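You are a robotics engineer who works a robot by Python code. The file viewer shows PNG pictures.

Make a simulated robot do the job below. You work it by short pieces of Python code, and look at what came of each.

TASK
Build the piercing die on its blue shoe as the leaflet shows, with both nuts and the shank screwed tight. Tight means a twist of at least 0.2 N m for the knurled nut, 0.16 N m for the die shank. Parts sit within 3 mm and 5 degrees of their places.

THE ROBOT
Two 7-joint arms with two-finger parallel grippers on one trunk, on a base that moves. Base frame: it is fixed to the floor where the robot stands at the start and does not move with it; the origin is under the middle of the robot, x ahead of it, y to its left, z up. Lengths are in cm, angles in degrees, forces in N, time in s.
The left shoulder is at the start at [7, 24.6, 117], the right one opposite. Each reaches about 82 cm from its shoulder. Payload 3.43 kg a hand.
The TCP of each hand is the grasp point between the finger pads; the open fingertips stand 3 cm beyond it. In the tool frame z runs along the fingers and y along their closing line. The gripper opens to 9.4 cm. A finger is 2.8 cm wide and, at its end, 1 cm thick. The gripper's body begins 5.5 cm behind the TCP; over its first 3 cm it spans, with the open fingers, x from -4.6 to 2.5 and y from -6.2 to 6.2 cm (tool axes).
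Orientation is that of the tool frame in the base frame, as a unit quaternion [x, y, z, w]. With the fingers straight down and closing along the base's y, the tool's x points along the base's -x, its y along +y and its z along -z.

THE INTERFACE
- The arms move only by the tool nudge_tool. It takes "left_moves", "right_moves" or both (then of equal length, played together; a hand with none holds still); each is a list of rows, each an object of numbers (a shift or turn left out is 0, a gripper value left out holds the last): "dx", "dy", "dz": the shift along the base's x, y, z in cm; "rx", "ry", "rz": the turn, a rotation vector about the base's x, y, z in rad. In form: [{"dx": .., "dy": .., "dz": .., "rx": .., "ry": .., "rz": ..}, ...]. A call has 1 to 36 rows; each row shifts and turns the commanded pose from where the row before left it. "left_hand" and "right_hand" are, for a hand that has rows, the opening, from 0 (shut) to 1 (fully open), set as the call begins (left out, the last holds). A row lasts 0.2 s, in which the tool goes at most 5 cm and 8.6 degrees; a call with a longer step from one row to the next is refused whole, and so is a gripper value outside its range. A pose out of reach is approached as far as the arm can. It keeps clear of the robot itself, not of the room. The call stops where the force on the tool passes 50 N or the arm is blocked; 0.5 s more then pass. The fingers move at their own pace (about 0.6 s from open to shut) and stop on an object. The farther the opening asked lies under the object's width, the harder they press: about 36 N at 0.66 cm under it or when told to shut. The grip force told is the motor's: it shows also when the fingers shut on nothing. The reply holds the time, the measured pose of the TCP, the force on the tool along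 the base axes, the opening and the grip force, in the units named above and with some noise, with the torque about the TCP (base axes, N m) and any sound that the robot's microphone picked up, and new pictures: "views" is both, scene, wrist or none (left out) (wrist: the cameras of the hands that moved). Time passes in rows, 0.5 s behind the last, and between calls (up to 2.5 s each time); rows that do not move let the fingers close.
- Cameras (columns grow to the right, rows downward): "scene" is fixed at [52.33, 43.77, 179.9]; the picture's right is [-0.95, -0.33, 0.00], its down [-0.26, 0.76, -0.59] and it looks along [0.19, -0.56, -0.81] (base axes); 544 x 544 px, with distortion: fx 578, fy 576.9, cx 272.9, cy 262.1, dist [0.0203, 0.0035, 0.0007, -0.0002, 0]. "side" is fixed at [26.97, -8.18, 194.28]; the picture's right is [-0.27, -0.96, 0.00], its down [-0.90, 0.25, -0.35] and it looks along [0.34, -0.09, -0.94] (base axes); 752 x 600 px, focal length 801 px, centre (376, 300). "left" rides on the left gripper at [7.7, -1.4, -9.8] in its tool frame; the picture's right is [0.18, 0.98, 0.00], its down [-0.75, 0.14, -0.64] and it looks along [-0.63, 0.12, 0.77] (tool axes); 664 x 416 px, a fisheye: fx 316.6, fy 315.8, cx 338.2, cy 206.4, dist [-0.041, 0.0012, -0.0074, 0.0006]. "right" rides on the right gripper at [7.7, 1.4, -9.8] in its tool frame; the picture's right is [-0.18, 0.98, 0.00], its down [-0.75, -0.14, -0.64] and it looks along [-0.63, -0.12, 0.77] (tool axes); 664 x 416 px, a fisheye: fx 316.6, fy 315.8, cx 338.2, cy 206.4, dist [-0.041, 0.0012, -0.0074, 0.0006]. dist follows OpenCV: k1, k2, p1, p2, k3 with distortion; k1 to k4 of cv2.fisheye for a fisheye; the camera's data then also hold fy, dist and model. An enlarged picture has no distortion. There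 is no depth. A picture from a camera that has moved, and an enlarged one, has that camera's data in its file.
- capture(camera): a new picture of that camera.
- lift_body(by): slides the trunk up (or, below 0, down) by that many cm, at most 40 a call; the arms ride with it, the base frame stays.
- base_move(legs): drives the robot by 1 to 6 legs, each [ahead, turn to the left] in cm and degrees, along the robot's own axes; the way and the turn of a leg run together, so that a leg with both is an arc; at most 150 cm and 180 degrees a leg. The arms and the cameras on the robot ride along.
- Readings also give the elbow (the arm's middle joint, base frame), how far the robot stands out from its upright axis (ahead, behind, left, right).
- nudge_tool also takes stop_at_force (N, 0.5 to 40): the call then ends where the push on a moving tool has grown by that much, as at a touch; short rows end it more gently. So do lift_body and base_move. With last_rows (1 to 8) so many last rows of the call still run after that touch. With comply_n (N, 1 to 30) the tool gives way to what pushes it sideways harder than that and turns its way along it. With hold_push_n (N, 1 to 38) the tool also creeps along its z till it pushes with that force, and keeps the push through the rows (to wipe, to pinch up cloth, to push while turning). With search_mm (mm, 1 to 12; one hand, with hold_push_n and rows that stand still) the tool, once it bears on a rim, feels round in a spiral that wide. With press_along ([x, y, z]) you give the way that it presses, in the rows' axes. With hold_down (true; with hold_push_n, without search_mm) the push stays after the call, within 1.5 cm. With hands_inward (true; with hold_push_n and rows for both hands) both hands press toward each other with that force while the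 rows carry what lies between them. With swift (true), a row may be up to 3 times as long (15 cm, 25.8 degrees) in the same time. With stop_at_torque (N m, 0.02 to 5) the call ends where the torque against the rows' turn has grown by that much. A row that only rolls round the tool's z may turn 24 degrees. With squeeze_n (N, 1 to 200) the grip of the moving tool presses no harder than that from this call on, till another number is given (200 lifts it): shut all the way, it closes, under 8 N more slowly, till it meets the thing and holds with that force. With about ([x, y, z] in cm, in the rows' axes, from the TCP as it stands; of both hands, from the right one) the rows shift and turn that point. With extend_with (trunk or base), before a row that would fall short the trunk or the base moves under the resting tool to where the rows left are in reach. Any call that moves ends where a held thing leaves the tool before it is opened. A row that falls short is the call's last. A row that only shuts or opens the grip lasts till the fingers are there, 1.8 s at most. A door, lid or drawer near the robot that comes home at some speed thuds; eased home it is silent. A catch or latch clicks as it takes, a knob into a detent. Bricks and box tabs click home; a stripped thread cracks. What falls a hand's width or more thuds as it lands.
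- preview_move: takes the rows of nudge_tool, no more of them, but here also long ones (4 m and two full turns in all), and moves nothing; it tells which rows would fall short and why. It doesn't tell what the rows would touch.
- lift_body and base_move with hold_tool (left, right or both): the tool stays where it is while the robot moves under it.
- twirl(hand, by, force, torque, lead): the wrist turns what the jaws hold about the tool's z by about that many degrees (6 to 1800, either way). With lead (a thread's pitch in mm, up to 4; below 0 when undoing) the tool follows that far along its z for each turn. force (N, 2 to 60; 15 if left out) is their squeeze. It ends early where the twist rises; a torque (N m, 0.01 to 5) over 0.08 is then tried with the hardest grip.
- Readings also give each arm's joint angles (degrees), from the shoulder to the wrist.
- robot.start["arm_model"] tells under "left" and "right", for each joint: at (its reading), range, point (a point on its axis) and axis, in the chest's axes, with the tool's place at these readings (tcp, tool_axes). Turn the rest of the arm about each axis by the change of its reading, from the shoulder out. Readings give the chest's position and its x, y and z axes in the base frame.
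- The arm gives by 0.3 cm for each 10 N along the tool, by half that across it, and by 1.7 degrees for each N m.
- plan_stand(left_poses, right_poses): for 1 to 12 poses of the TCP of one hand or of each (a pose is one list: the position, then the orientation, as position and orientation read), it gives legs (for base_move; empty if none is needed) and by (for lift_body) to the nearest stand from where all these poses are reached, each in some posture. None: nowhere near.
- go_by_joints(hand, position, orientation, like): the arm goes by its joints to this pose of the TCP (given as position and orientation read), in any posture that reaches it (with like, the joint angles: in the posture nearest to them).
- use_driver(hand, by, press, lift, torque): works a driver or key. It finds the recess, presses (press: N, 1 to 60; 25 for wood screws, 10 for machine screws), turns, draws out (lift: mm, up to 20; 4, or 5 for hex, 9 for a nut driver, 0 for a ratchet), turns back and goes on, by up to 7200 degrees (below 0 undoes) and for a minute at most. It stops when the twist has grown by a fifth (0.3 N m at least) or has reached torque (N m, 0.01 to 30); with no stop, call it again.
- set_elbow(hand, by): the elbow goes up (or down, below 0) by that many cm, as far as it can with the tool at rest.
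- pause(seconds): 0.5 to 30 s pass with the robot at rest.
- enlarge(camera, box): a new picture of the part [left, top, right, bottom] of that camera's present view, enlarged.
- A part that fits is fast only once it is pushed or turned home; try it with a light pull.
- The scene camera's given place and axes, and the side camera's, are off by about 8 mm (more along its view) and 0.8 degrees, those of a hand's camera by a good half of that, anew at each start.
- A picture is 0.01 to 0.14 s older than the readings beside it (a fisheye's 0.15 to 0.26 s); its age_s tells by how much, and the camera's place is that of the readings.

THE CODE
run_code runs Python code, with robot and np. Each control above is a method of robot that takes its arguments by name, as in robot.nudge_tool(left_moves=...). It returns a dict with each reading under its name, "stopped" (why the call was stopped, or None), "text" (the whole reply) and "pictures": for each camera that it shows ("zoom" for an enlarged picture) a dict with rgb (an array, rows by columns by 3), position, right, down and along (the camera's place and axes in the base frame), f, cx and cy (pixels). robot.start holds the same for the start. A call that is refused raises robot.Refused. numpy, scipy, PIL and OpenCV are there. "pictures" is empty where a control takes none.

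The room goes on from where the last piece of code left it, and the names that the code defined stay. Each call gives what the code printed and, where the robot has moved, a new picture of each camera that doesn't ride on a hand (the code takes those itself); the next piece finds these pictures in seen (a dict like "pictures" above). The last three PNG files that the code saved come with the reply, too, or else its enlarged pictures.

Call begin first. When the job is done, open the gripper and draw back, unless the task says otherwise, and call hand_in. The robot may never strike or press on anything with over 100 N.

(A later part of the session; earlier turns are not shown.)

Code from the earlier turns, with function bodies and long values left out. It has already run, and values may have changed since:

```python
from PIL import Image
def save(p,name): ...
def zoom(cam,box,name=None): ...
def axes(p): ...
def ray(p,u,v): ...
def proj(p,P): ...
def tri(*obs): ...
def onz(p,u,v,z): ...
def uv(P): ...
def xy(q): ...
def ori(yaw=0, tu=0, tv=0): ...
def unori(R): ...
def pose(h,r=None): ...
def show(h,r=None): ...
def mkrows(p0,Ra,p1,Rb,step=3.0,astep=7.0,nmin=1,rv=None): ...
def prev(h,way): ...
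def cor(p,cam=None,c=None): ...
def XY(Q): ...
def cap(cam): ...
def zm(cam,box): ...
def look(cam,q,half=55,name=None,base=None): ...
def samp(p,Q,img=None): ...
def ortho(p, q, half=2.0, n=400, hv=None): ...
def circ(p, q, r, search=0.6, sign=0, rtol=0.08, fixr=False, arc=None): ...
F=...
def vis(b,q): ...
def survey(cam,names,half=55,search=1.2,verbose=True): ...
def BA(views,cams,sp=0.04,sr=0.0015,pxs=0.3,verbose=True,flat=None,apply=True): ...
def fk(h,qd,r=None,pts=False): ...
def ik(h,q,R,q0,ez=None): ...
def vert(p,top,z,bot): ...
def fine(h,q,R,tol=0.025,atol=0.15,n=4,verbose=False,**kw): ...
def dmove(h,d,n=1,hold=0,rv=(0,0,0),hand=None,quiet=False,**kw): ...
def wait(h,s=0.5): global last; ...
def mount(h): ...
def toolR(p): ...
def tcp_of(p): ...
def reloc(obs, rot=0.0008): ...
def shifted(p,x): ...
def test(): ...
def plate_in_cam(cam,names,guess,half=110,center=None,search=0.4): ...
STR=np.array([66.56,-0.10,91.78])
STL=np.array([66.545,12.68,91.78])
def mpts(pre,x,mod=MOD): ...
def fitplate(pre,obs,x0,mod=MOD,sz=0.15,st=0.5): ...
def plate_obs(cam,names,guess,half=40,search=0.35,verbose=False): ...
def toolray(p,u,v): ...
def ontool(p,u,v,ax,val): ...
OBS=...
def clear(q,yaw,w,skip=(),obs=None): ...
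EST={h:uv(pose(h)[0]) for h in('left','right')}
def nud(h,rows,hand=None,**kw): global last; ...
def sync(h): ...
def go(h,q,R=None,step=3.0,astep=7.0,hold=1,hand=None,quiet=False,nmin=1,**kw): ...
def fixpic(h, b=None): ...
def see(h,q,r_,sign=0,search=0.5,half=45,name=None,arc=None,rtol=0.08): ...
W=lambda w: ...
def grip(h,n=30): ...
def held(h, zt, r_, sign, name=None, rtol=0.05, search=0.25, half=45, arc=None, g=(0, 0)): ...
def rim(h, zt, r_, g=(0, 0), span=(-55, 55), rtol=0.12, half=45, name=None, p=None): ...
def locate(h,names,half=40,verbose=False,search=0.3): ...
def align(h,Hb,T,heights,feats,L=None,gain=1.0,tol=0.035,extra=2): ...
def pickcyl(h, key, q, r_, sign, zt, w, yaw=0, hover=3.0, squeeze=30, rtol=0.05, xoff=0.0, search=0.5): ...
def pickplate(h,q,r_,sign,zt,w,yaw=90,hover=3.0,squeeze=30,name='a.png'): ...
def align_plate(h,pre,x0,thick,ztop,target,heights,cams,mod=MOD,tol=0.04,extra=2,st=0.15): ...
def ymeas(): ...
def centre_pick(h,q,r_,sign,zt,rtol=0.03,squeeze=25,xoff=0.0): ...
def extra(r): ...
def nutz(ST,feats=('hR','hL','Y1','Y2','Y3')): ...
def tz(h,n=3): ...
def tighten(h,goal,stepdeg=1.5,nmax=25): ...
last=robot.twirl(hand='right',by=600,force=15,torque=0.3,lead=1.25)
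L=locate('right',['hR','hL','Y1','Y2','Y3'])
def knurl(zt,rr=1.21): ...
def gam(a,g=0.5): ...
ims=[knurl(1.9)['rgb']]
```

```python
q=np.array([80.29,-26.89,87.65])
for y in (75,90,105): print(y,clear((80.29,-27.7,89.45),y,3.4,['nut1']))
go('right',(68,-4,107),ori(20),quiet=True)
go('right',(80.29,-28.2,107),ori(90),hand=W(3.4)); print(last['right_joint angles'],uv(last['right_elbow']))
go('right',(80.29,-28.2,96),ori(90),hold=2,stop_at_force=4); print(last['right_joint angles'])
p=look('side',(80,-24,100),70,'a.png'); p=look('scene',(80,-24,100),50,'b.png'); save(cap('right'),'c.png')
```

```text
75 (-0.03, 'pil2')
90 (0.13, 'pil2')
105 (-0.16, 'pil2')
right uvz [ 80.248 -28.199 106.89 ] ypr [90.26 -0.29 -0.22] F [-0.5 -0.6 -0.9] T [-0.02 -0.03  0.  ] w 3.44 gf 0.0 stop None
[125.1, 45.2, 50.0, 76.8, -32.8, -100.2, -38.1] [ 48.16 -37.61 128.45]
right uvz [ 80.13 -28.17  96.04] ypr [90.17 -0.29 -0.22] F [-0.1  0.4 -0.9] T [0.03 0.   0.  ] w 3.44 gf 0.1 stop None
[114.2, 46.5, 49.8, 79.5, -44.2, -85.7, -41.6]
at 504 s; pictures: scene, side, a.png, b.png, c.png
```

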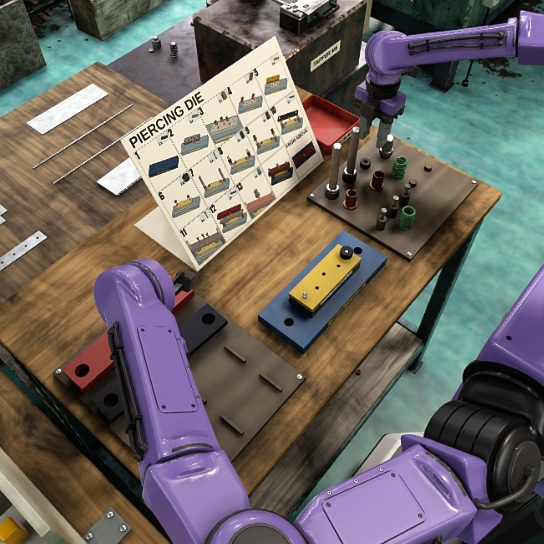

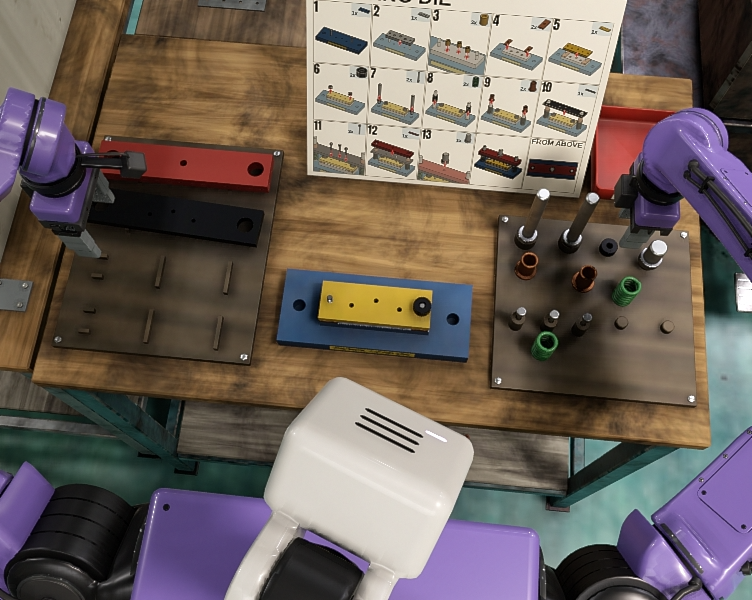

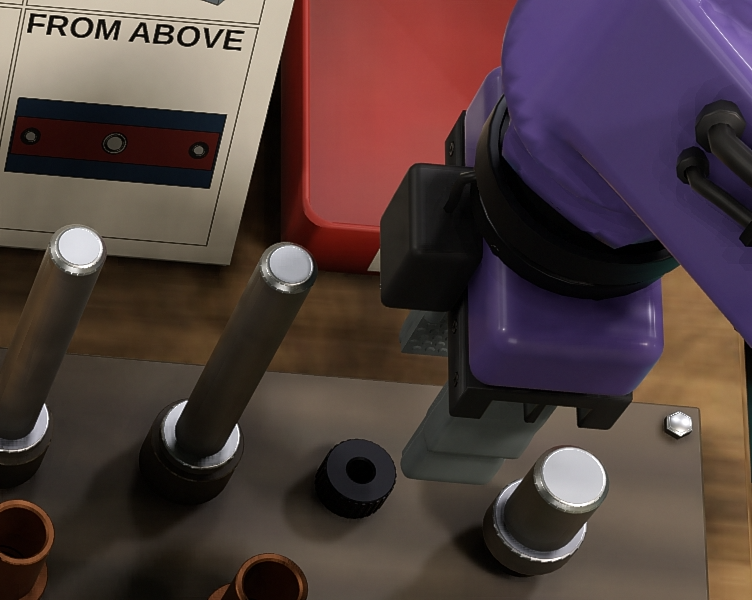

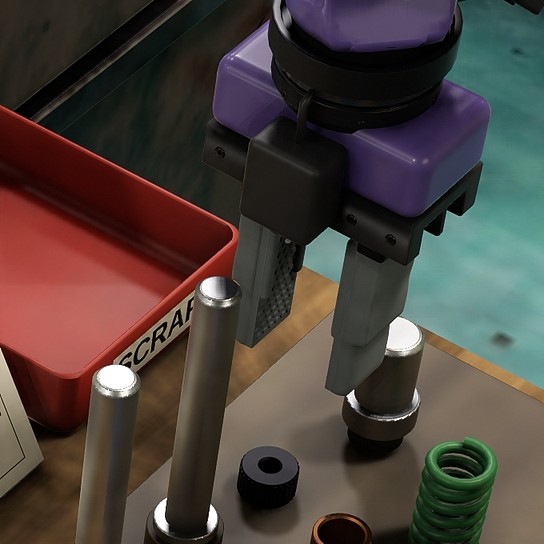

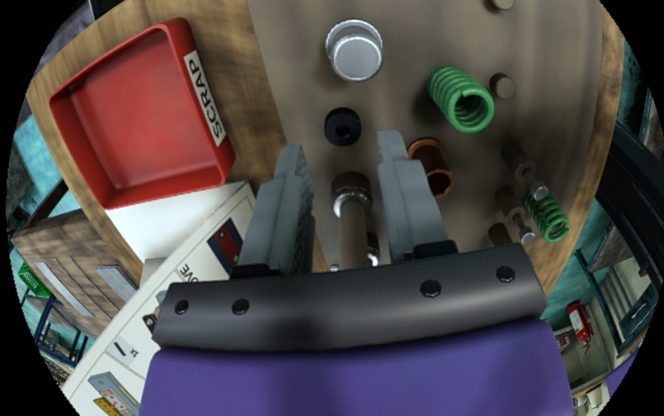

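```python
r=go('right',(80.29,-27.6,92.5),ori(90),step=0.6,hold=2,stop_at_force=3); assert not r['stopped']
zt=centre_pick('right',q,0.515,1,1.8,xoff=-0.65)
dmove('right',(0,-0.1,0.6),n=2,hold=2); H=held('right',zt,0.515,1,rtol=0.03,g=(-0.65,0))
r=dmove('right',(0,-0.6,6),n=8,hold=1,stop_at_force=4); assert not r['stopped']
dmove('right',(0,0,11),n=5,hold=1); H=held('right',zt,0.515,1,name='b.png',rtol=0.03,g=(-0.65,0))
```

```text
right uvz [ 80.189 -27.632  92.66 ] ypr [90.01  0.19  0.28] F [ 0.4  0.6 -0.3] T [0. 0. 0.] w 3.44 gf 0.0 stop None
   seen [ 80.354 -26.972  87.65 ] r 0.512 n 53 res 0.009 rel [ 0.126  0.649 -4.905] tool [-0.616 -0.136  4.909]
   seen [ 80.306 -26.789  87.65 ] r 0.508 n 43 res 0.006 rel [-0.036  0.898 -2.68 ] tool [-0.889  0.025  2.683]
   seen [ 80.353 -26.877  87.65 ] r 0.521 n 48 res 0.0077 rel [ 0.001  0.632 -1.734] tool [-0.629 -0.004  1.735]
right uvz [ 80.14  -27.393  89.31 ] ypr [90.01  0.19  0.28] F [-0.6 -0.2  0.4] T [-0.01 -0.01  0.01] w 2.28 gf 22.8 stop None
right uvz [ 80.199 -27.574  90.02 ] ypr [90.01  0.19  0.28] F [ 0.1 -0.2 -0.5] T [0.   0.   0.02] w 2.28 gf 23.2 stop None
   held [-0.62  -0.092  1.735] r 0.502 n 42 res 0.0043
right uvz [ 80.289 -28.054  96.03 ] ypr [90.01  0.19  0.28] F [ 0.   0.  -0.9] T [-0.01  0.01 -0.02] w 2.28 gf 23.4 stop None
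right uvz [ 80.27  -28.201 107.02 ] ypr [90.01  0.19  0.28] F [-0.2  0.2  0.3] T [-0.01 -0.   -0.01] w 2.28 gf 23.6 stop None
   held [-0.654 -0.035  1.735] r 0.518 n 71 res 0.0019
at 515 s; pictures: scene, side, a.png, b.png
```

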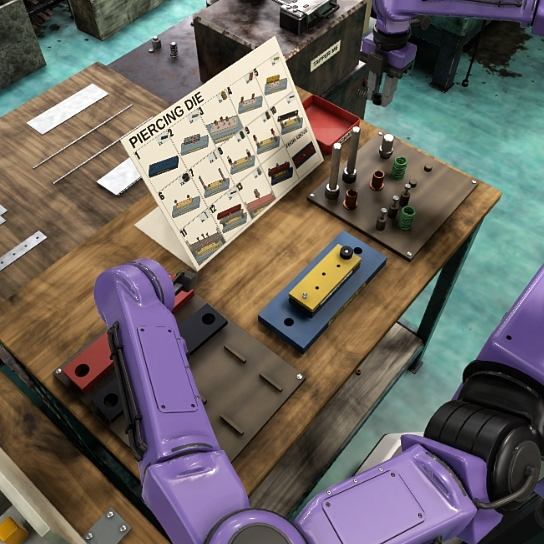

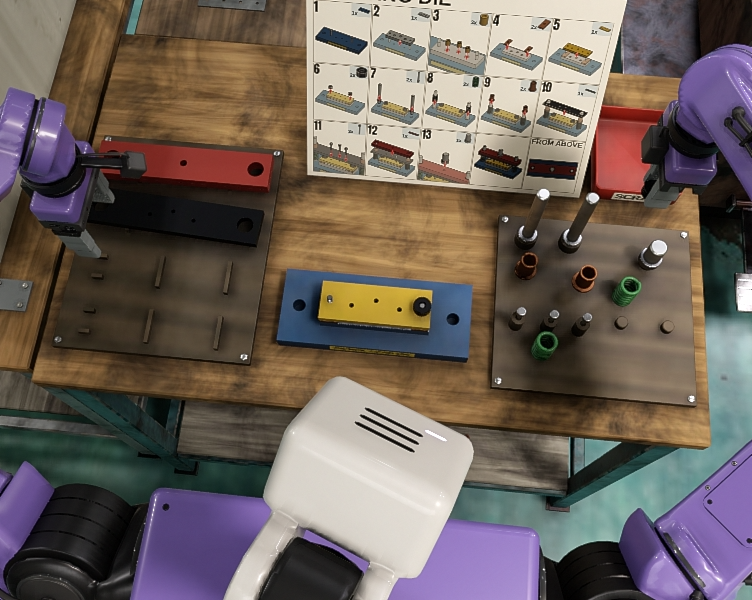

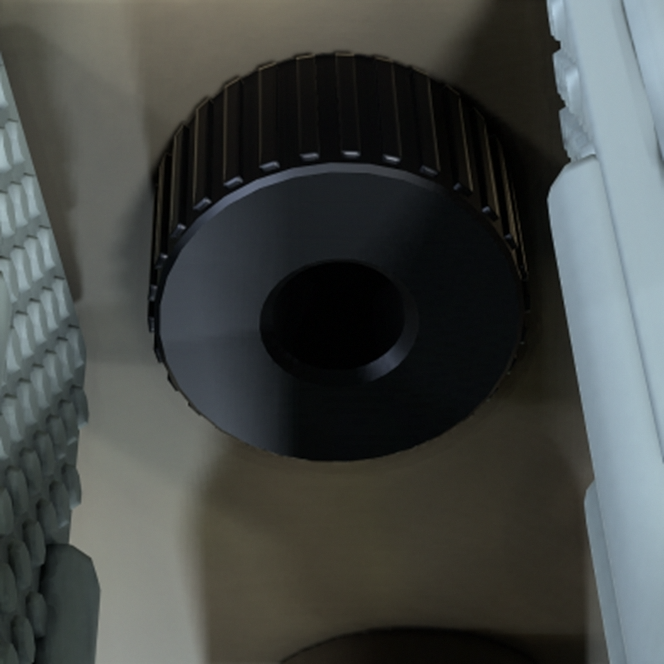

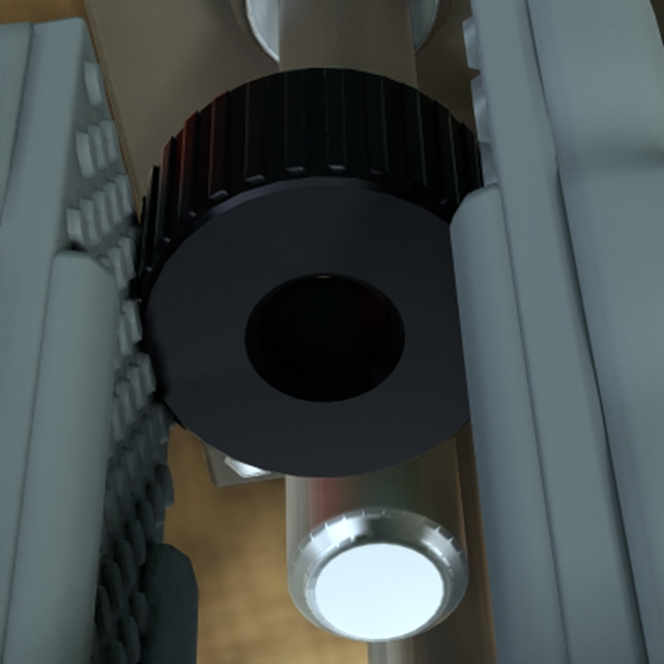

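```python
del OBS['nut1']
x0=[66.55,6.29,90.74,0.07,0,0]
def yremeas():
    ob=plate_obs('side',['y1','y2','y3'],mpts('y',x0))+plate_obs('scene',['y1','y2','y3'],mpts('y',x0)); x=fitplate('y',ob,x0,st=0.2)
    for k,qq in mpts('Y',x).items(): F[k]=[qq,0.35,1]
    for k in('hR','hL'): print(k,circ(look('side',F[k][0],40),F[k][0],0.9,0.3,1)['q']-F[k][0])
    return x
xy_=yremeas()
Hb=H+[0,0,1.4]
go('right',(70,-20,107),ori(60),quiet=True)
go('right',(STL[0]-0.65,STL[1],104),ori(0),quiet=True)
go('right',(STL[0]-0.65,STL[1],97.2),ori(0),quiet=True)
go('right',(STL[0]-0.65,STL[1],96.6),ori(0),hold=2); print(last['right_joint angles'])
H=held('right',zt,0.515,1,rtol=0.03,g=(-0.65,0)); Hb=H+[0,0,1.4]
e=align('right',Hb,STL,[1.0,0.6,0.3],['hR','hL','Y1','Y2','Y3'])
r=dmove('right',(-0.5*e[0],-0.5*e[1],-e[2]-0.95),n=14,hold=2,stop_at_force=3)
L=locate('right',['hR','hL','Y1','Y2','Y3']); print(uv(xy(L[0])+L[1].apply(Hb))-STL)
p=look('right',STL,60,'b.png')
```

```text
side y1 (array([66.073,  2.979, 90.74 ]), np.float64(0.343), 72, 0.0022) 
    side y2 (array([67.07 ,  6.308, 90.74 ]), np.float64(0.342), 72, 0.002) 
    side y3 (array([66.07 ,  9.635, 90.74 ]), np.float64(0.343), 72, 0.0024) 
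    scene y1 (array([66.075,  2.992, 90.74 ]), np.float64(0.337), 72, 0.005) 
    scene y2 (array([67.077,  6.312, 90.74 ]), np.float64(0.338), 72, 0.0023) 
    scene y3 (array([66.076,  9.632, 90.74 ]), np.float64(0.337), 72, 0.004) 
fit u,v,z,yaw,tu,tv [66.575  6.308 90.732  0.046  0.067  0.002] maxres 0.48
hR [-0.006  0.003  0.   ]
hL [-0.003  0.004  0.   ]
right uvz [65.938 12.705 96.54 ] ypr [-0.   -0.38  0.16] F [-0.1 -0.1 -0.5] T [-0.01 -0.01  0.03] w 2.28 gf 22.8 stop None
[131.6, -11.5, 45.3, 89.8, -17.5, -61.0, 78.6]
   held [-0.659 -0.034  1.735] r 0.517 n 72 res 0.0013
   located [65.882 12.756 96.631] [-0.1  -0.33  0.17] ['hL', 'Y1', 'Y2', 'Y3'] maxres 0.35 shift [0.018 0.084 0.067]
  offset [-0.013  0.023  1.655]
   located [65.863 12.639 96.012] [-0.09 -0.33  0.05] ['hL', 'Y1', 'Y2'] maxres 0.14 shift [ 0.014 -0.008  0.084]
  offset [-0.026 -0.094  1.037]
   located [65.839 12.75  95.595] [-0.04 -0.28  0.12] ['hL', 'Y1', 'Y2'] maxres 0.14 shift [ 0.014 -0.057  0.129]
  offset [-0.053  0.02   0.619]
   located [65.871 12.767 95.303] [-0.07 -0.28  0.16] ['hL', 'Y1', 'Y2'] maxres 0.16 shift [-0.044  0.013  0.165]
  offset [-0.023  0.036  0.327]
   located [65.894 12.776 95.189] [-0.05 -0.24  0.14] ['hL', 'Y1', 'Y2'] maxres 0.25 shift [-0.047  0.02   0.102]
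  offset [0.001 0.048 0.213]
   located [65.96  12.636 95.135] [-0.08 -0.24  0.17] ['hL', 'Y1', 'Y2'] maxres 0.09 shift [0.002 0.026 0.054]
  offset [ 0.064 -0.093  0.158]
  >> stopped in row 11 (right hand): the force on the tool changed by as much as was asked; the commanded pose now lies on the row's line, as far along as the tool got
right uvz [65.951 12.699 94.32 ] ypr [-0.   -0.36  0.05] F [2.4 1.6 0.6] T [ 0.08 -0.02  0.01] w 2.28 gf 23.3 stop stopped in row 11 (right hand): the force on the tool changed by as much as was asked; the commanded pose now lies on the row's line, as far along as the tool got
   located [65.941 12.706 94.307] [-0.03 -0.13  0.02] ['hL', 'Y1', 'Y2'] maxres 0.22 shift [-0.003  0.008  0.002]
[ 0.054 -0.015 -0.668]
at 529 s; pictures: scene, side, b.png
```

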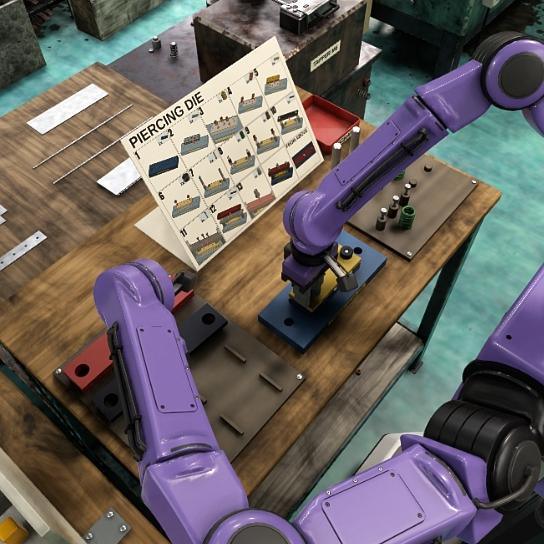

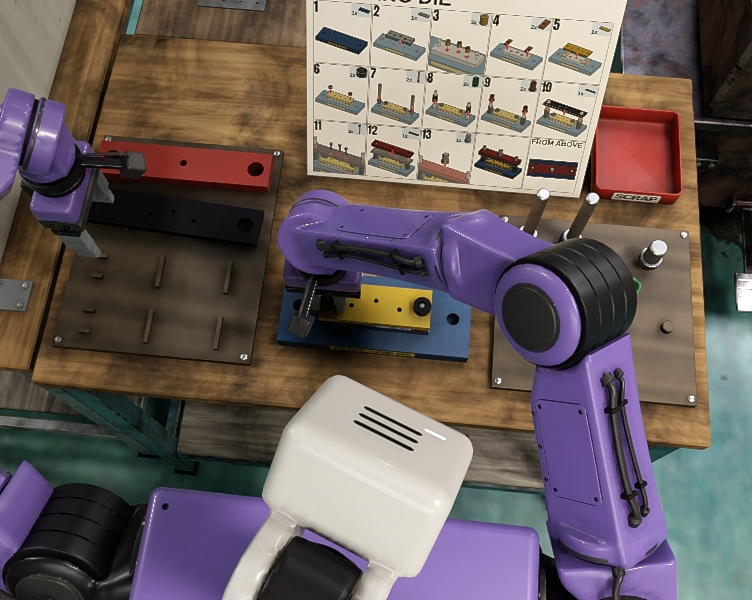

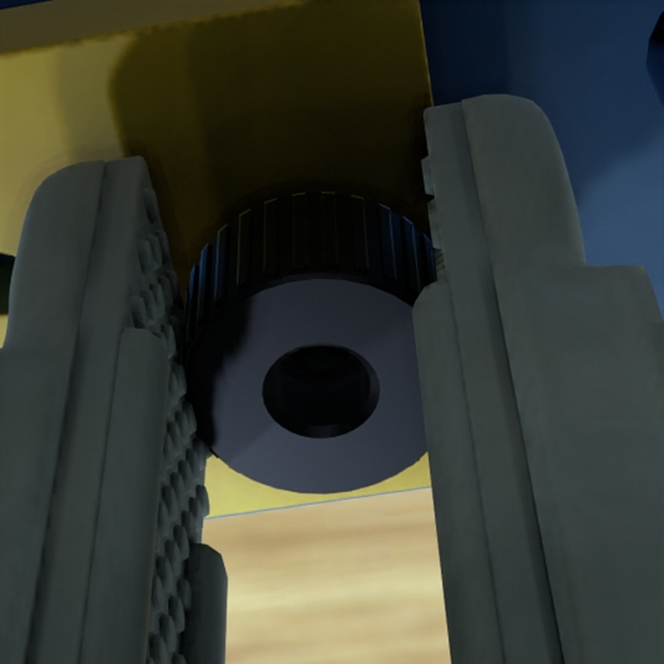

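```python
nud('right',[{}]*3,hand=W(3.5))
dmove('right',(0.62,-0.02,0.2),n=2,hold=1)
L=locate('right',['hR','hL','Y1','Y2','Y3'])
d=np.r_[STL[:2],94.5]-L[0]; print(d)
if np.linalg.norm(d)>0.08: dmove('right',d,hold=1)
last=robot.twirl(hand='right',by=720,force=15,torque=0.3,lead=1.25); extra(last); show('right'); sync('right'); print(last['right_joint angles'])
p=look('right',STL,60,'b.png')
```

```text
right uvz [66.512 12.498 94.63 ] ypr [-0.   -0.11 -0.02] F [-0.7 -0.4 -0.2] T [-0.04  0.04  0.01] w 3.47 gf 0.1 stop None
   located [66.532 12.492 94.569] [0.05 0.16 0.41] ['hL', 'Y1', 'Y2', 'Y3'] maxres 15.61 shift [ 0.105 -0.128  0.066]
[ 0.013  0.188 -0.069]
right uvz [66.569 12.681 94.46 ] ypr [-0.   -0.13  0.09] F [-0.3 -0.8 -0.7] T [ 0.04 -0.01 -0.03] w 3.47 gf 0.1 stop None
  >> fingers rolled: 673.0
  >> strokes: 5
right uvz [66.561 12.646 94.21 ] ypr [-131.84   -0.64    0.12] F [ 0.4  1.2 -0.3] T [ 0.04 -0.04  0.05] w 3.7 gf 0.1 stop None
[83.6, 7.0, 90.0, 87.6, -61.2, -108.9, -112.9]
at 591 s; pictures: scene, side, b.png
```

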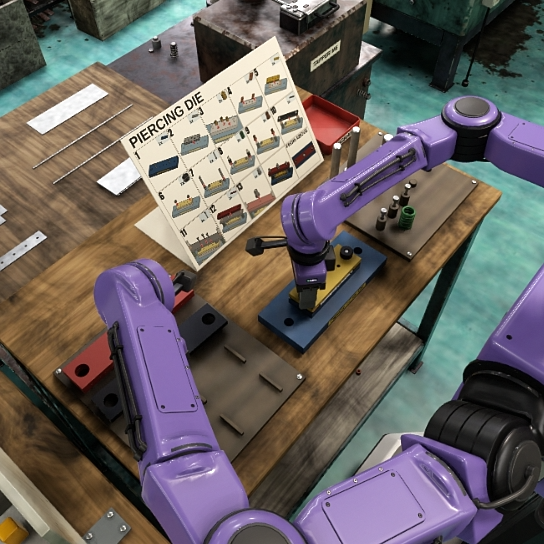

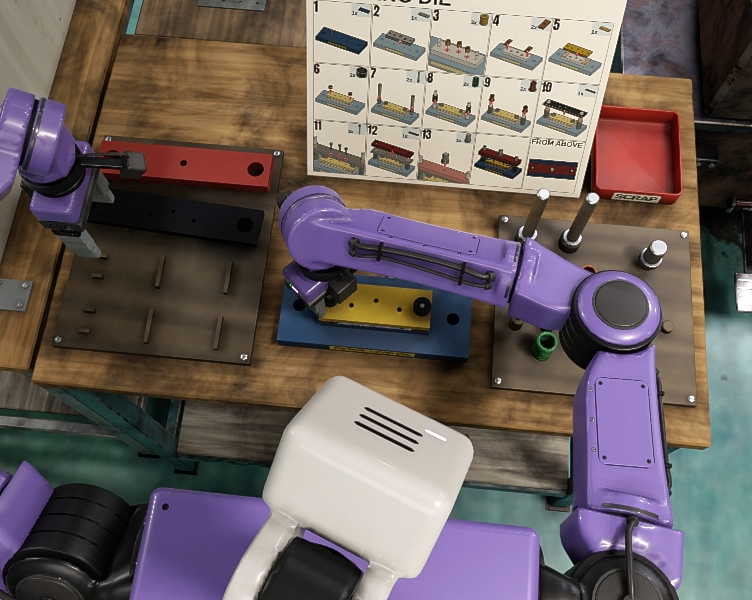

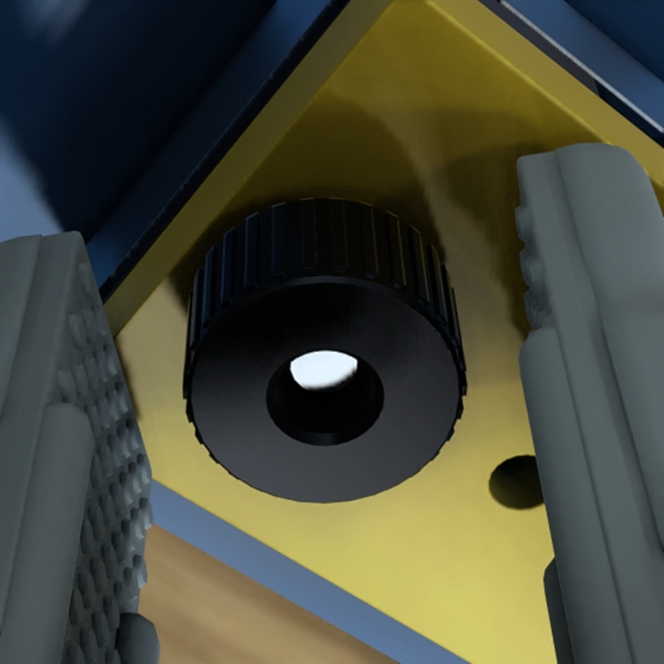

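```python
for i in range(3):
    last=robot.twirl(hand='right',by=720,force=15,torque=0.3,lead=1.25); extra(last); show('right'); sync('right'); print(last['right_joint angles'])
    if last['stopped'] or pose('right')[0][2]<93.9: break
p=look('right',STL,60,'b.png')
```

```text
>> fingers rolled: 720.0
  >> strokes: 5
right uvz [66.505 12.71  93.95 ] ypr [49.22 -0.5   0.91] F [-0.5 -0.4  0.7] T [ 0.    0.02 -0.03] w 3.65 gf 0.1 stop None
[111.3, -1.3, 59.2, 86.8, -42.3, -74.4, 46.6]
  >> fingers rolled: 720.0
  >> strokes: 6
right uvz [66.549 12.899 93.71 ] ypr [51.69 -0.64  0.67] F [-0.2  0.9 -0.1] T [ 0.04 -0.    0.02] w 3.52 gf 0.1 stop None
[124.4, -11.8, 45.1, 86.4, -23.4, -60.8, 28.9]
at 696 s; pictures: scene, side, b.png
```

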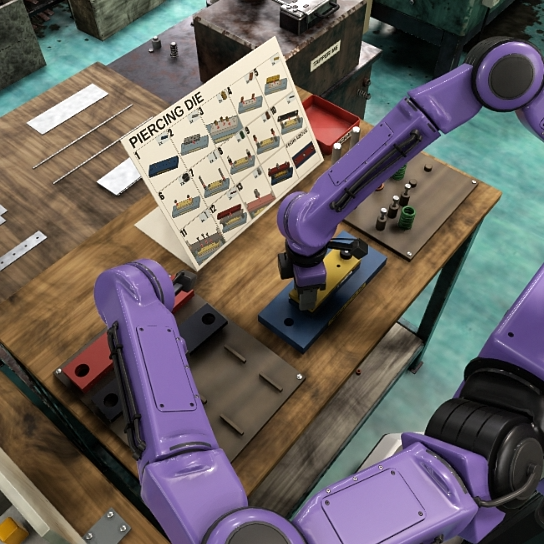

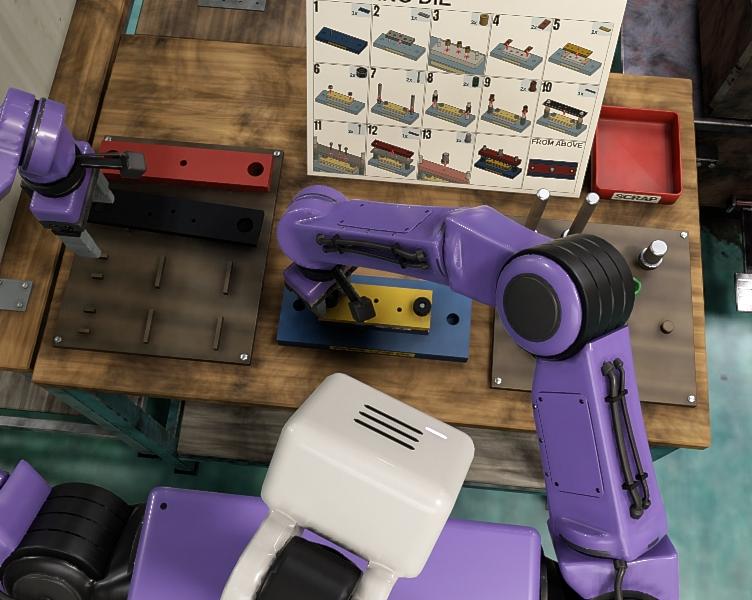

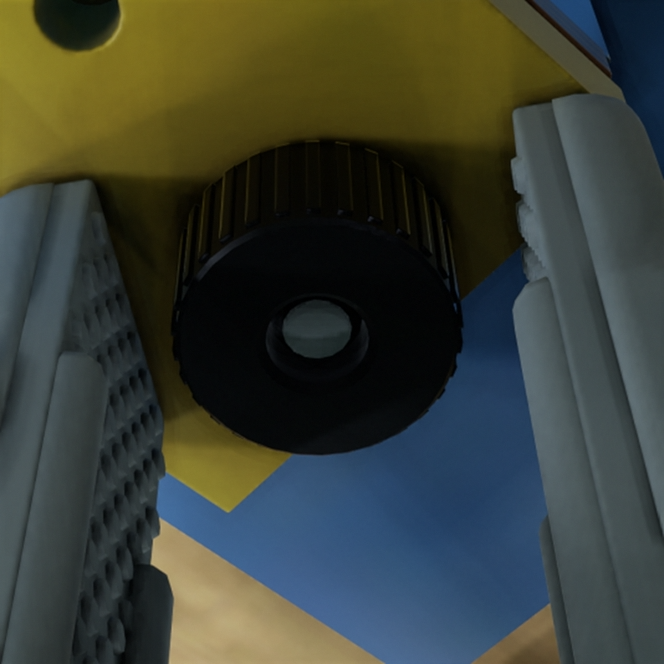

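```python
go('right',EST['right']+[0.03,-0.18,0.35],ori(51.7),hold=1)
L=locate('right',['hR','hL','Y1','Y2','Y3'])
d=np.r_[STL[:2],93.98]-L[0]; print(d)
if np.linalg.norm(d)>0.08: dmove('right',d,hold=1)
grip('right',200)
ims=[knurl(1.9)['rgb']]
t=tighten('right',0.3,stepdeg=2.0,nmax=8); ims.append(knurl(1.9)['rgb'])
Image.fromarray(gam(np.concatenate([i[60:330] for i in ims],0))).save('a.png')
```

```text
right uvz [66.444 12.729 94.03 ] ypr [51.69 -0.23  0.12] F [ 0.2 -1.   0.1] T [0.01 0.01 0.03] w 3.55 gf 0.1 stop None
   located [66.544 12.633 94.021] [51.81 -0.16  0.15] ['Y1', 'Y2', 'Y3'] maxres 0.34 shift [ 0.085 -0.07  -0.018]
[ 0.001  0.047 -0.041]
right uvz [66.541 12.864 94.04 ] ypr [51.69 -0.07  0.09] F [-1.3  1.5  0. ] T [0.05 0.05 0.  ] w 2.33 gf 36.4 stop None
rest -0.01
0 50.16 0.135 [-2.4, 2.4, 0.1] 2.28
1 48.27 0.14 [-2.8, 1.1, -0.2] 2.28
2 46.27 0.11 [-1.6, 1.4, -0.2] 2.27
3 44.04 0.095 [-3.9, 1.7, -0.4] 2.26
4 42.18 0.075 [-3.3, 2.0, 0.6] 2.26
5 39.96 0.045 [-1.4, 2.6, 0.0] 2.23
6 37.88 0.0 [-3.3, 1.3, 0.6] 2.22
7 35.68 -0.03 [-1.7, 2.3, -0.1] 2.17
at 708 s; pictures: scene, side, a.png
```

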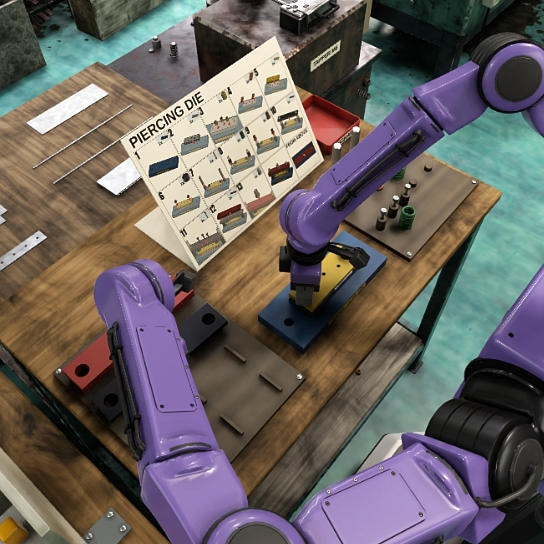

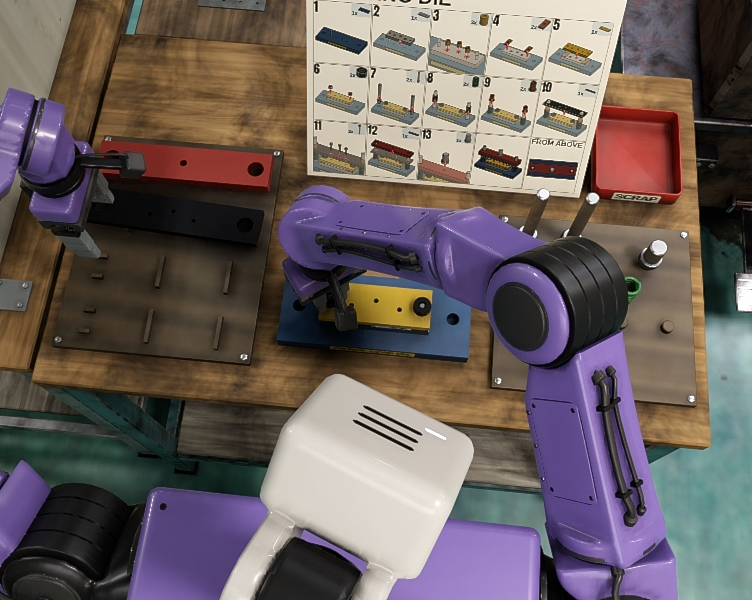

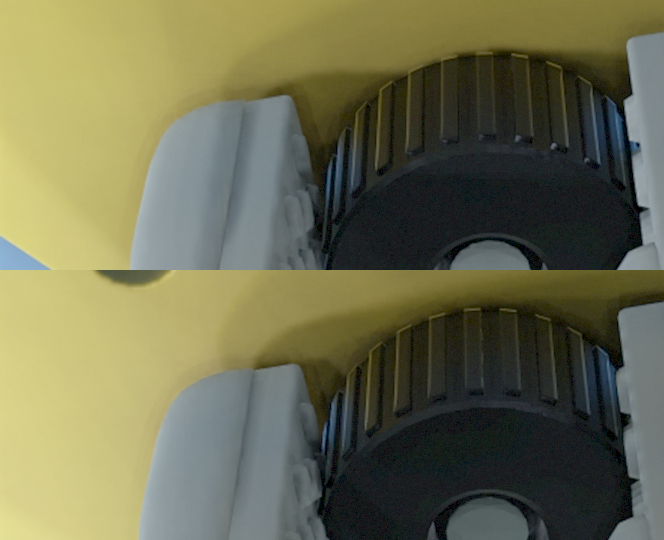

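```python
ims=[knurl(1.9)['rgb']]
t=tighten('right',0.3,stepdeg=2.0,nmax=4); ims.append(knurl(1.9)['rgb'])
if t<0.3: t=tighten('right',0.3,stepdeg=2.0,nmax=4); ims.append(knurl(1.9)['rgb'])
Image.fromarray(gam(np.concatenate([i[60:330] for i in ims],0))).save('a.png')
```

```text
rest -0.073
0 33.94 0.115 [-2.0, 1.9, -0.2] 2.17
1 32.34 0.19 [-2.2, 2.2, 0.5] 2.12
2 30.38 0.225 [-0.2, 4.4, -0.1] 2.12
3 28.08 0.2 [-1.3, 2.6, 0.0] 2.12
rest 0.127
0 26.24 0.235 [-1.1, -0.3, 1.0] 2.12
1 24.29 0.235 [-1.2, 1.9, 0.2] 2.12
2 22.12 0.255 [0.5, 3.7, 0.0] 2.12
3 20.28 0.26 [1.0, 3.7, 0.1] 2.12
at 719 s; pictures: scene, side, a.png
```

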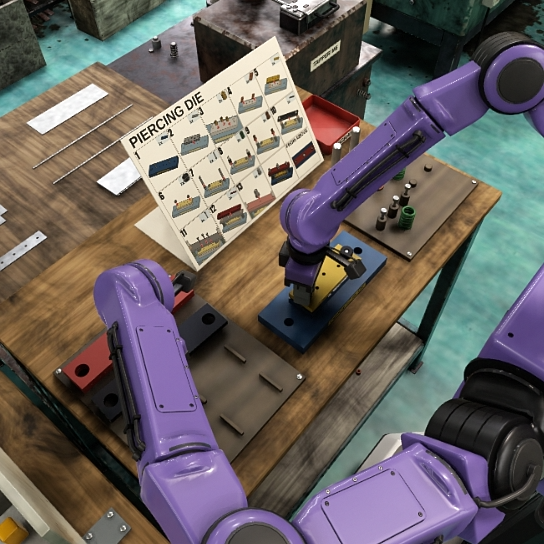

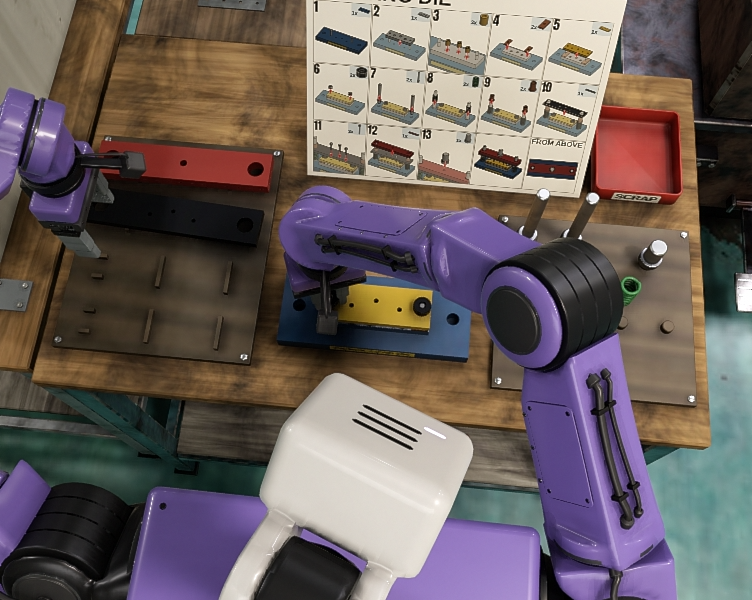

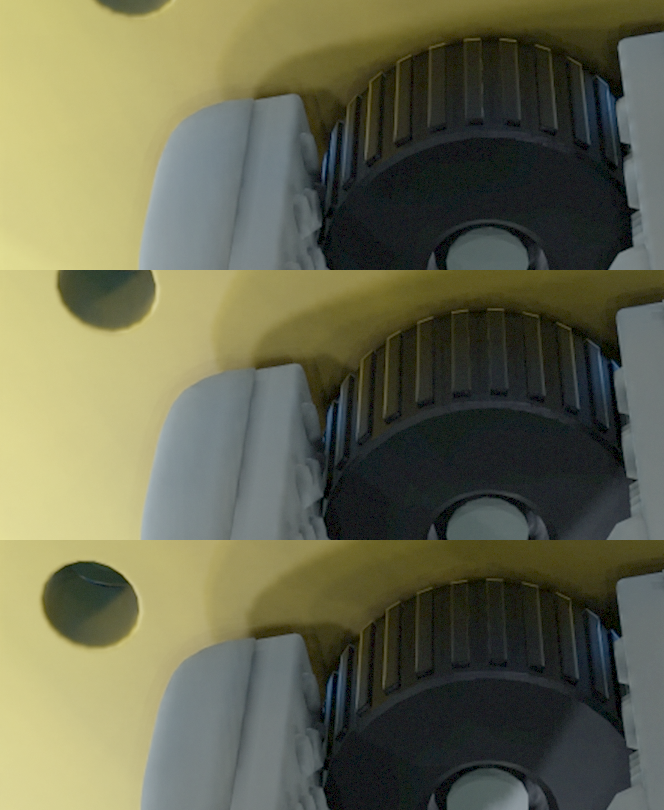

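```python
t=tighten('right',0.33,stepdeg=2.5,nmax=7); im=knurl(1.9)['rgb']
Image.fromarray(gam(np.concatenate([i[60:330] for i in (ims[-1],im)],0))).save('a.png')
nud('right',[{}]*4,hand=W(3.5)); show('right')
dmove('right',(0,0,6),n=4)
go('right',(68,-6,106),ori(0),quiet=True)
go('right',(68,-18,109),ori(0),hold=2); print(last['right_joint angles'],uv(last['right_elbow']))
xy_=yremeas()
for ST in (STR,STL):
    q=np.r_[ST[:2],92.14]; o=[]
    for cam in('side','scene'):
        p=look(cam,q,30); c=circ(p,q,1.17,0.2,0); o.append((p,*c['px']))
    X,e=tri(*o); print('nut top',uv(X),e)
p=look('scene',(66.5,6.3,90),50,'b.png'); p=look('side',(66.5,6.3,90),70,'c.png')
```

```text
rest 0.15
0 17.76 0.26 [-1.5, 1.2, -0.6] 2.12
1 15.01 0.245 [0.4, 2.3, 0.1] 2.12
2 12.71 0.235 [2.9, 0.3, 0.7] 2.12
3 10.18 0.255 [2.4, 0.5, -0.1] 2.12
4 7.76 0.275 [2.5, -0.4, 0.2] 2.12
5 5.69 0.3 [1.2, 2.2, -0.1] 2.12
6 2.9 0.295 [1.1, 2.0, 0.8] 2.12
right uvz [66.569 12.681 94.01 ] ypr [ 2.2   0.05 -0.22] F [ 0.4 -0.1 -0.1] T [0.03 0.   0.01] w 3.56 gf 0.0 stop None
right uvz [ 66.787  12.701 100.27 ] ypr [ 2.33  0.05 -0.22] F [0.4 1.5 1. ] T [-0.02  0.    0.  ] w 3.56 gf 0.1 stop None
right uvz [ 68.087 -17.835 109.02 ] ypr [0.35 0.07 0.25] F [0.7 0.8 0.7] T [0.02 0.02 0.01] w 3.56 gf 0.0 stop None
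[158.7, 32.4, 22.8, 110.7, -19.0, -77.8, 54.1] [ 40.562 -33.563 139.44 ]
    side y1 (array([66.057,  2.972, 90.74 ]), np.float64(0.343), 72, 0.0016) 
    side y2 (array([67.061,  6.296, 90.74 ]), np.float64(0.343), 72, 0.0024) 
    side y3 (array([66.063,  9.623, 90.74 ]), np.float64(0.342), 72, 0.0025) 
    scene y1 (array([66.059,  2.987, 90.74 ]), np.float64(0.338), 72, 0.0046) 
    scene y2 (array([67.066,  6.31 , 90.74 ]), np.float64(0.338), 72, 0.0047) 
    scene y3 (array([66.068,  9.635, 90.74 ]), np.float64(0.338), 72, 0.0033) 
fit u,v,z,yaw,tu,tv [66.57   6.298 90.718 -0.058  0.02  -0.006] maxres 0.27
hR [-0.006 -0.001  0.   ]
hL [0.004 0.003 0.   ]
nut top [66.576 -0.142 92.069] [0.003, 0.003]
nut top [66.562 12.638 92.053] [0.008, 0.008]
at 735 s; pictures: scene, side, a.png, b.png, c.png
```

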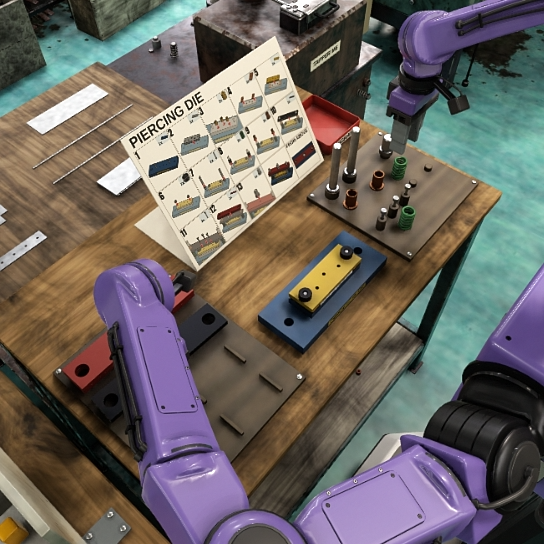

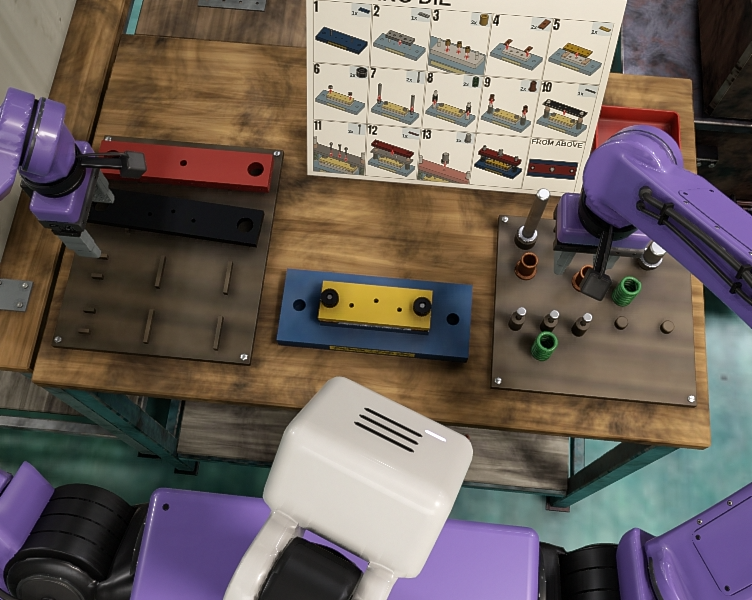

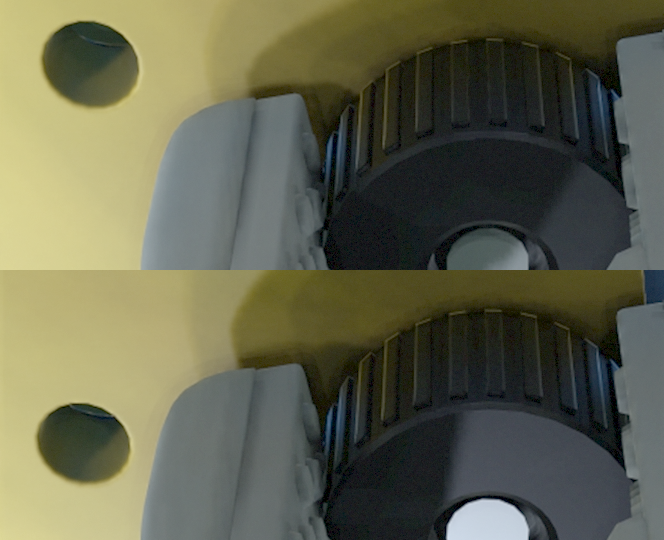

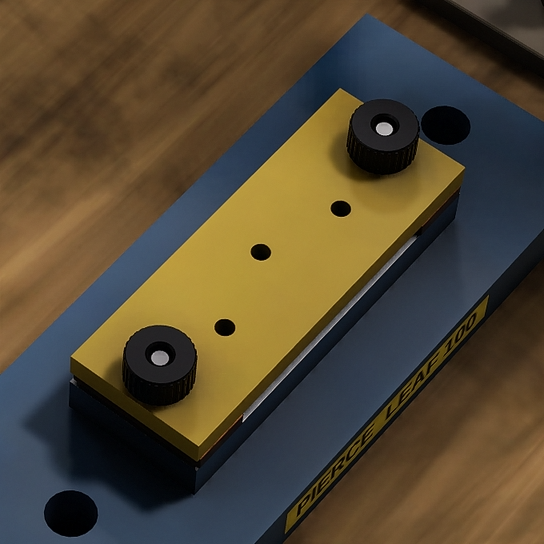

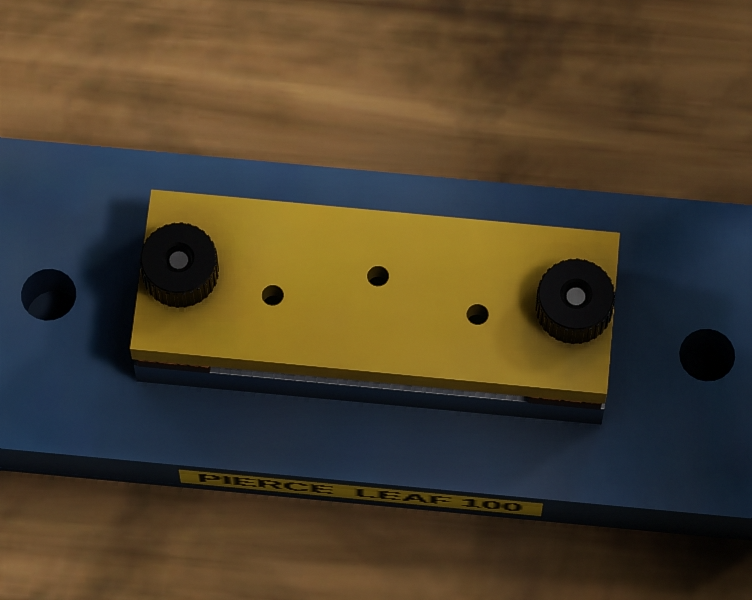

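```python
go('right',(STR[0],STR[1],104),ori(-20),quiet=True)
go('right',(STR[0],STR[1],96.5),ori(-43),hold=1)
L=locate('right',['hR','hL','Y1','Y2','Y3'])
dmove('right',np.r_[STR[:2],94.0]-L[0],n=5,hold=1,stop_at_force=4)
grip('right',200)
t=tighten('right',0.29,stepdeg=1.5,nmax=6)
nud('right',[{}]*4,hand=W(3.5))
dmove('right',(0,0,5),n=4)
Image.new('RGB',(8,8)).save('a.png')
```

```text
right uvz [66.617 -0.246 96.59 ] ypr [-42.81  -0.11   0.02] F [ 0.9 -0.4  0.1] T [ 0.03  0.01 -0.01] w 3.56 gf 0.0 stop None
   located [66.746 -0.165 96.401] [-42.78   0.     0.09] ['Y1', 'Y2', 'Y3'] maxres 0.15 shift [ 0.123  0.057 -0.095]
right uvz [66.424 -0.107 93.95 ] ypr [-42.71  -0.09   0.13] F [ 0.2 -0.3 -0.3] T [-0.02  0.02  0.  ] w 3.56 gf 0.0 stop None
right uvz [66.443 -0.046 93.94 ] ypr [-42.97   0.     0.  ] F [0.6 3.2 0. ] T [ 0.04 -0.01 -0.02] w 2.11 gf 36.1 stop None
rest 0.047
0 -43.89 0.295 [1.4, 3.3, 0.2] 2.11
right uvz [66.463 -0.07  99.06 ] ypr [-44.46   0.2   -0.16] F [-0.3 -0.2 -0.4] T [-0.02 -0.04  0.02] w 3.46 gf 0.0 stop None
at 746 s; pictures: scene, side, a.png
```

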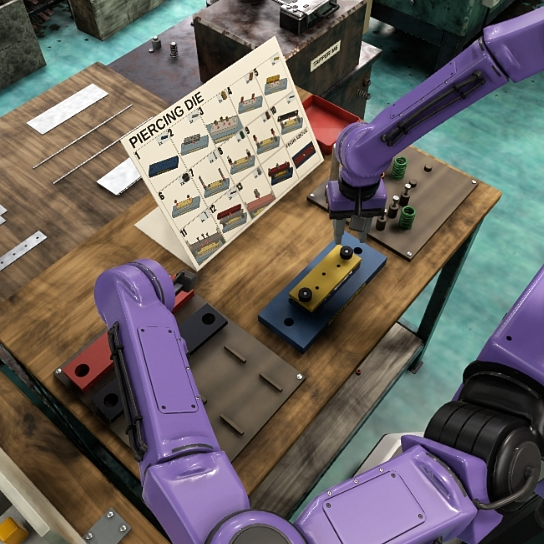

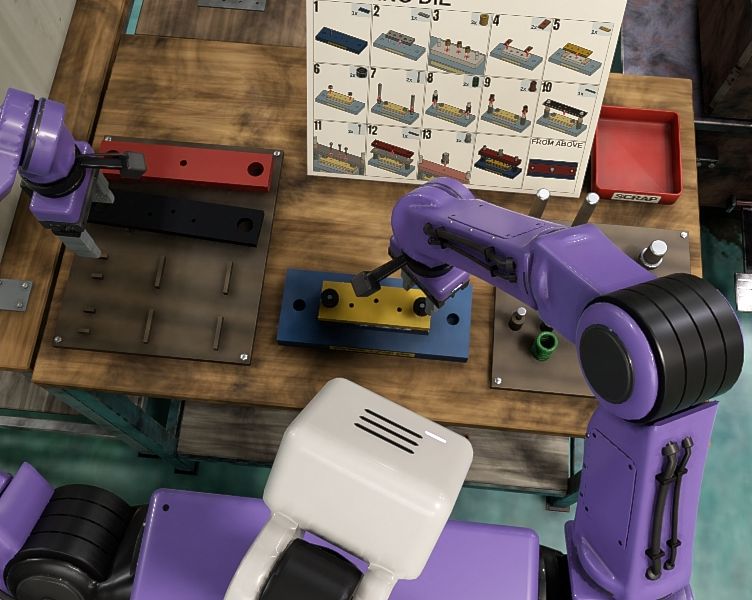

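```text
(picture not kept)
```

```python
go('right',(60,5,97),ori(0),hold=2); print(last['right_joint angles'],uv(last['right_elbow']))
p=look('right',(64,12,89.5),50,None); a=gam(p['rgb'],0.6); p=look('right',(64,0.5,89.5),50,None)
Image.fromarray(np.concatenate([gam(p['rgb'],0.6),a],1)).save('a.png')
pP=look('scene',(80.5,-18,93.5),42,'b.png')
pP2=look('scene',(80.5,-17,88),22,'c.png')
```

```text
right uvz [60.048  4.993 97.04 ] ypr [-0.   -0.07 -0.25] F [-0.5 -0.5 -0.6] T [ 0.02 -0.05 -0.02] w 3.46 gf 0.1 stop None
[144.3, -2.4, 42.1, 114.4, -21.3, -48.2, 76.1] [ 47.851 -15.548 139.58 ]
at 748 s; pictures: scene, side, a.png, b.png, c.png
```

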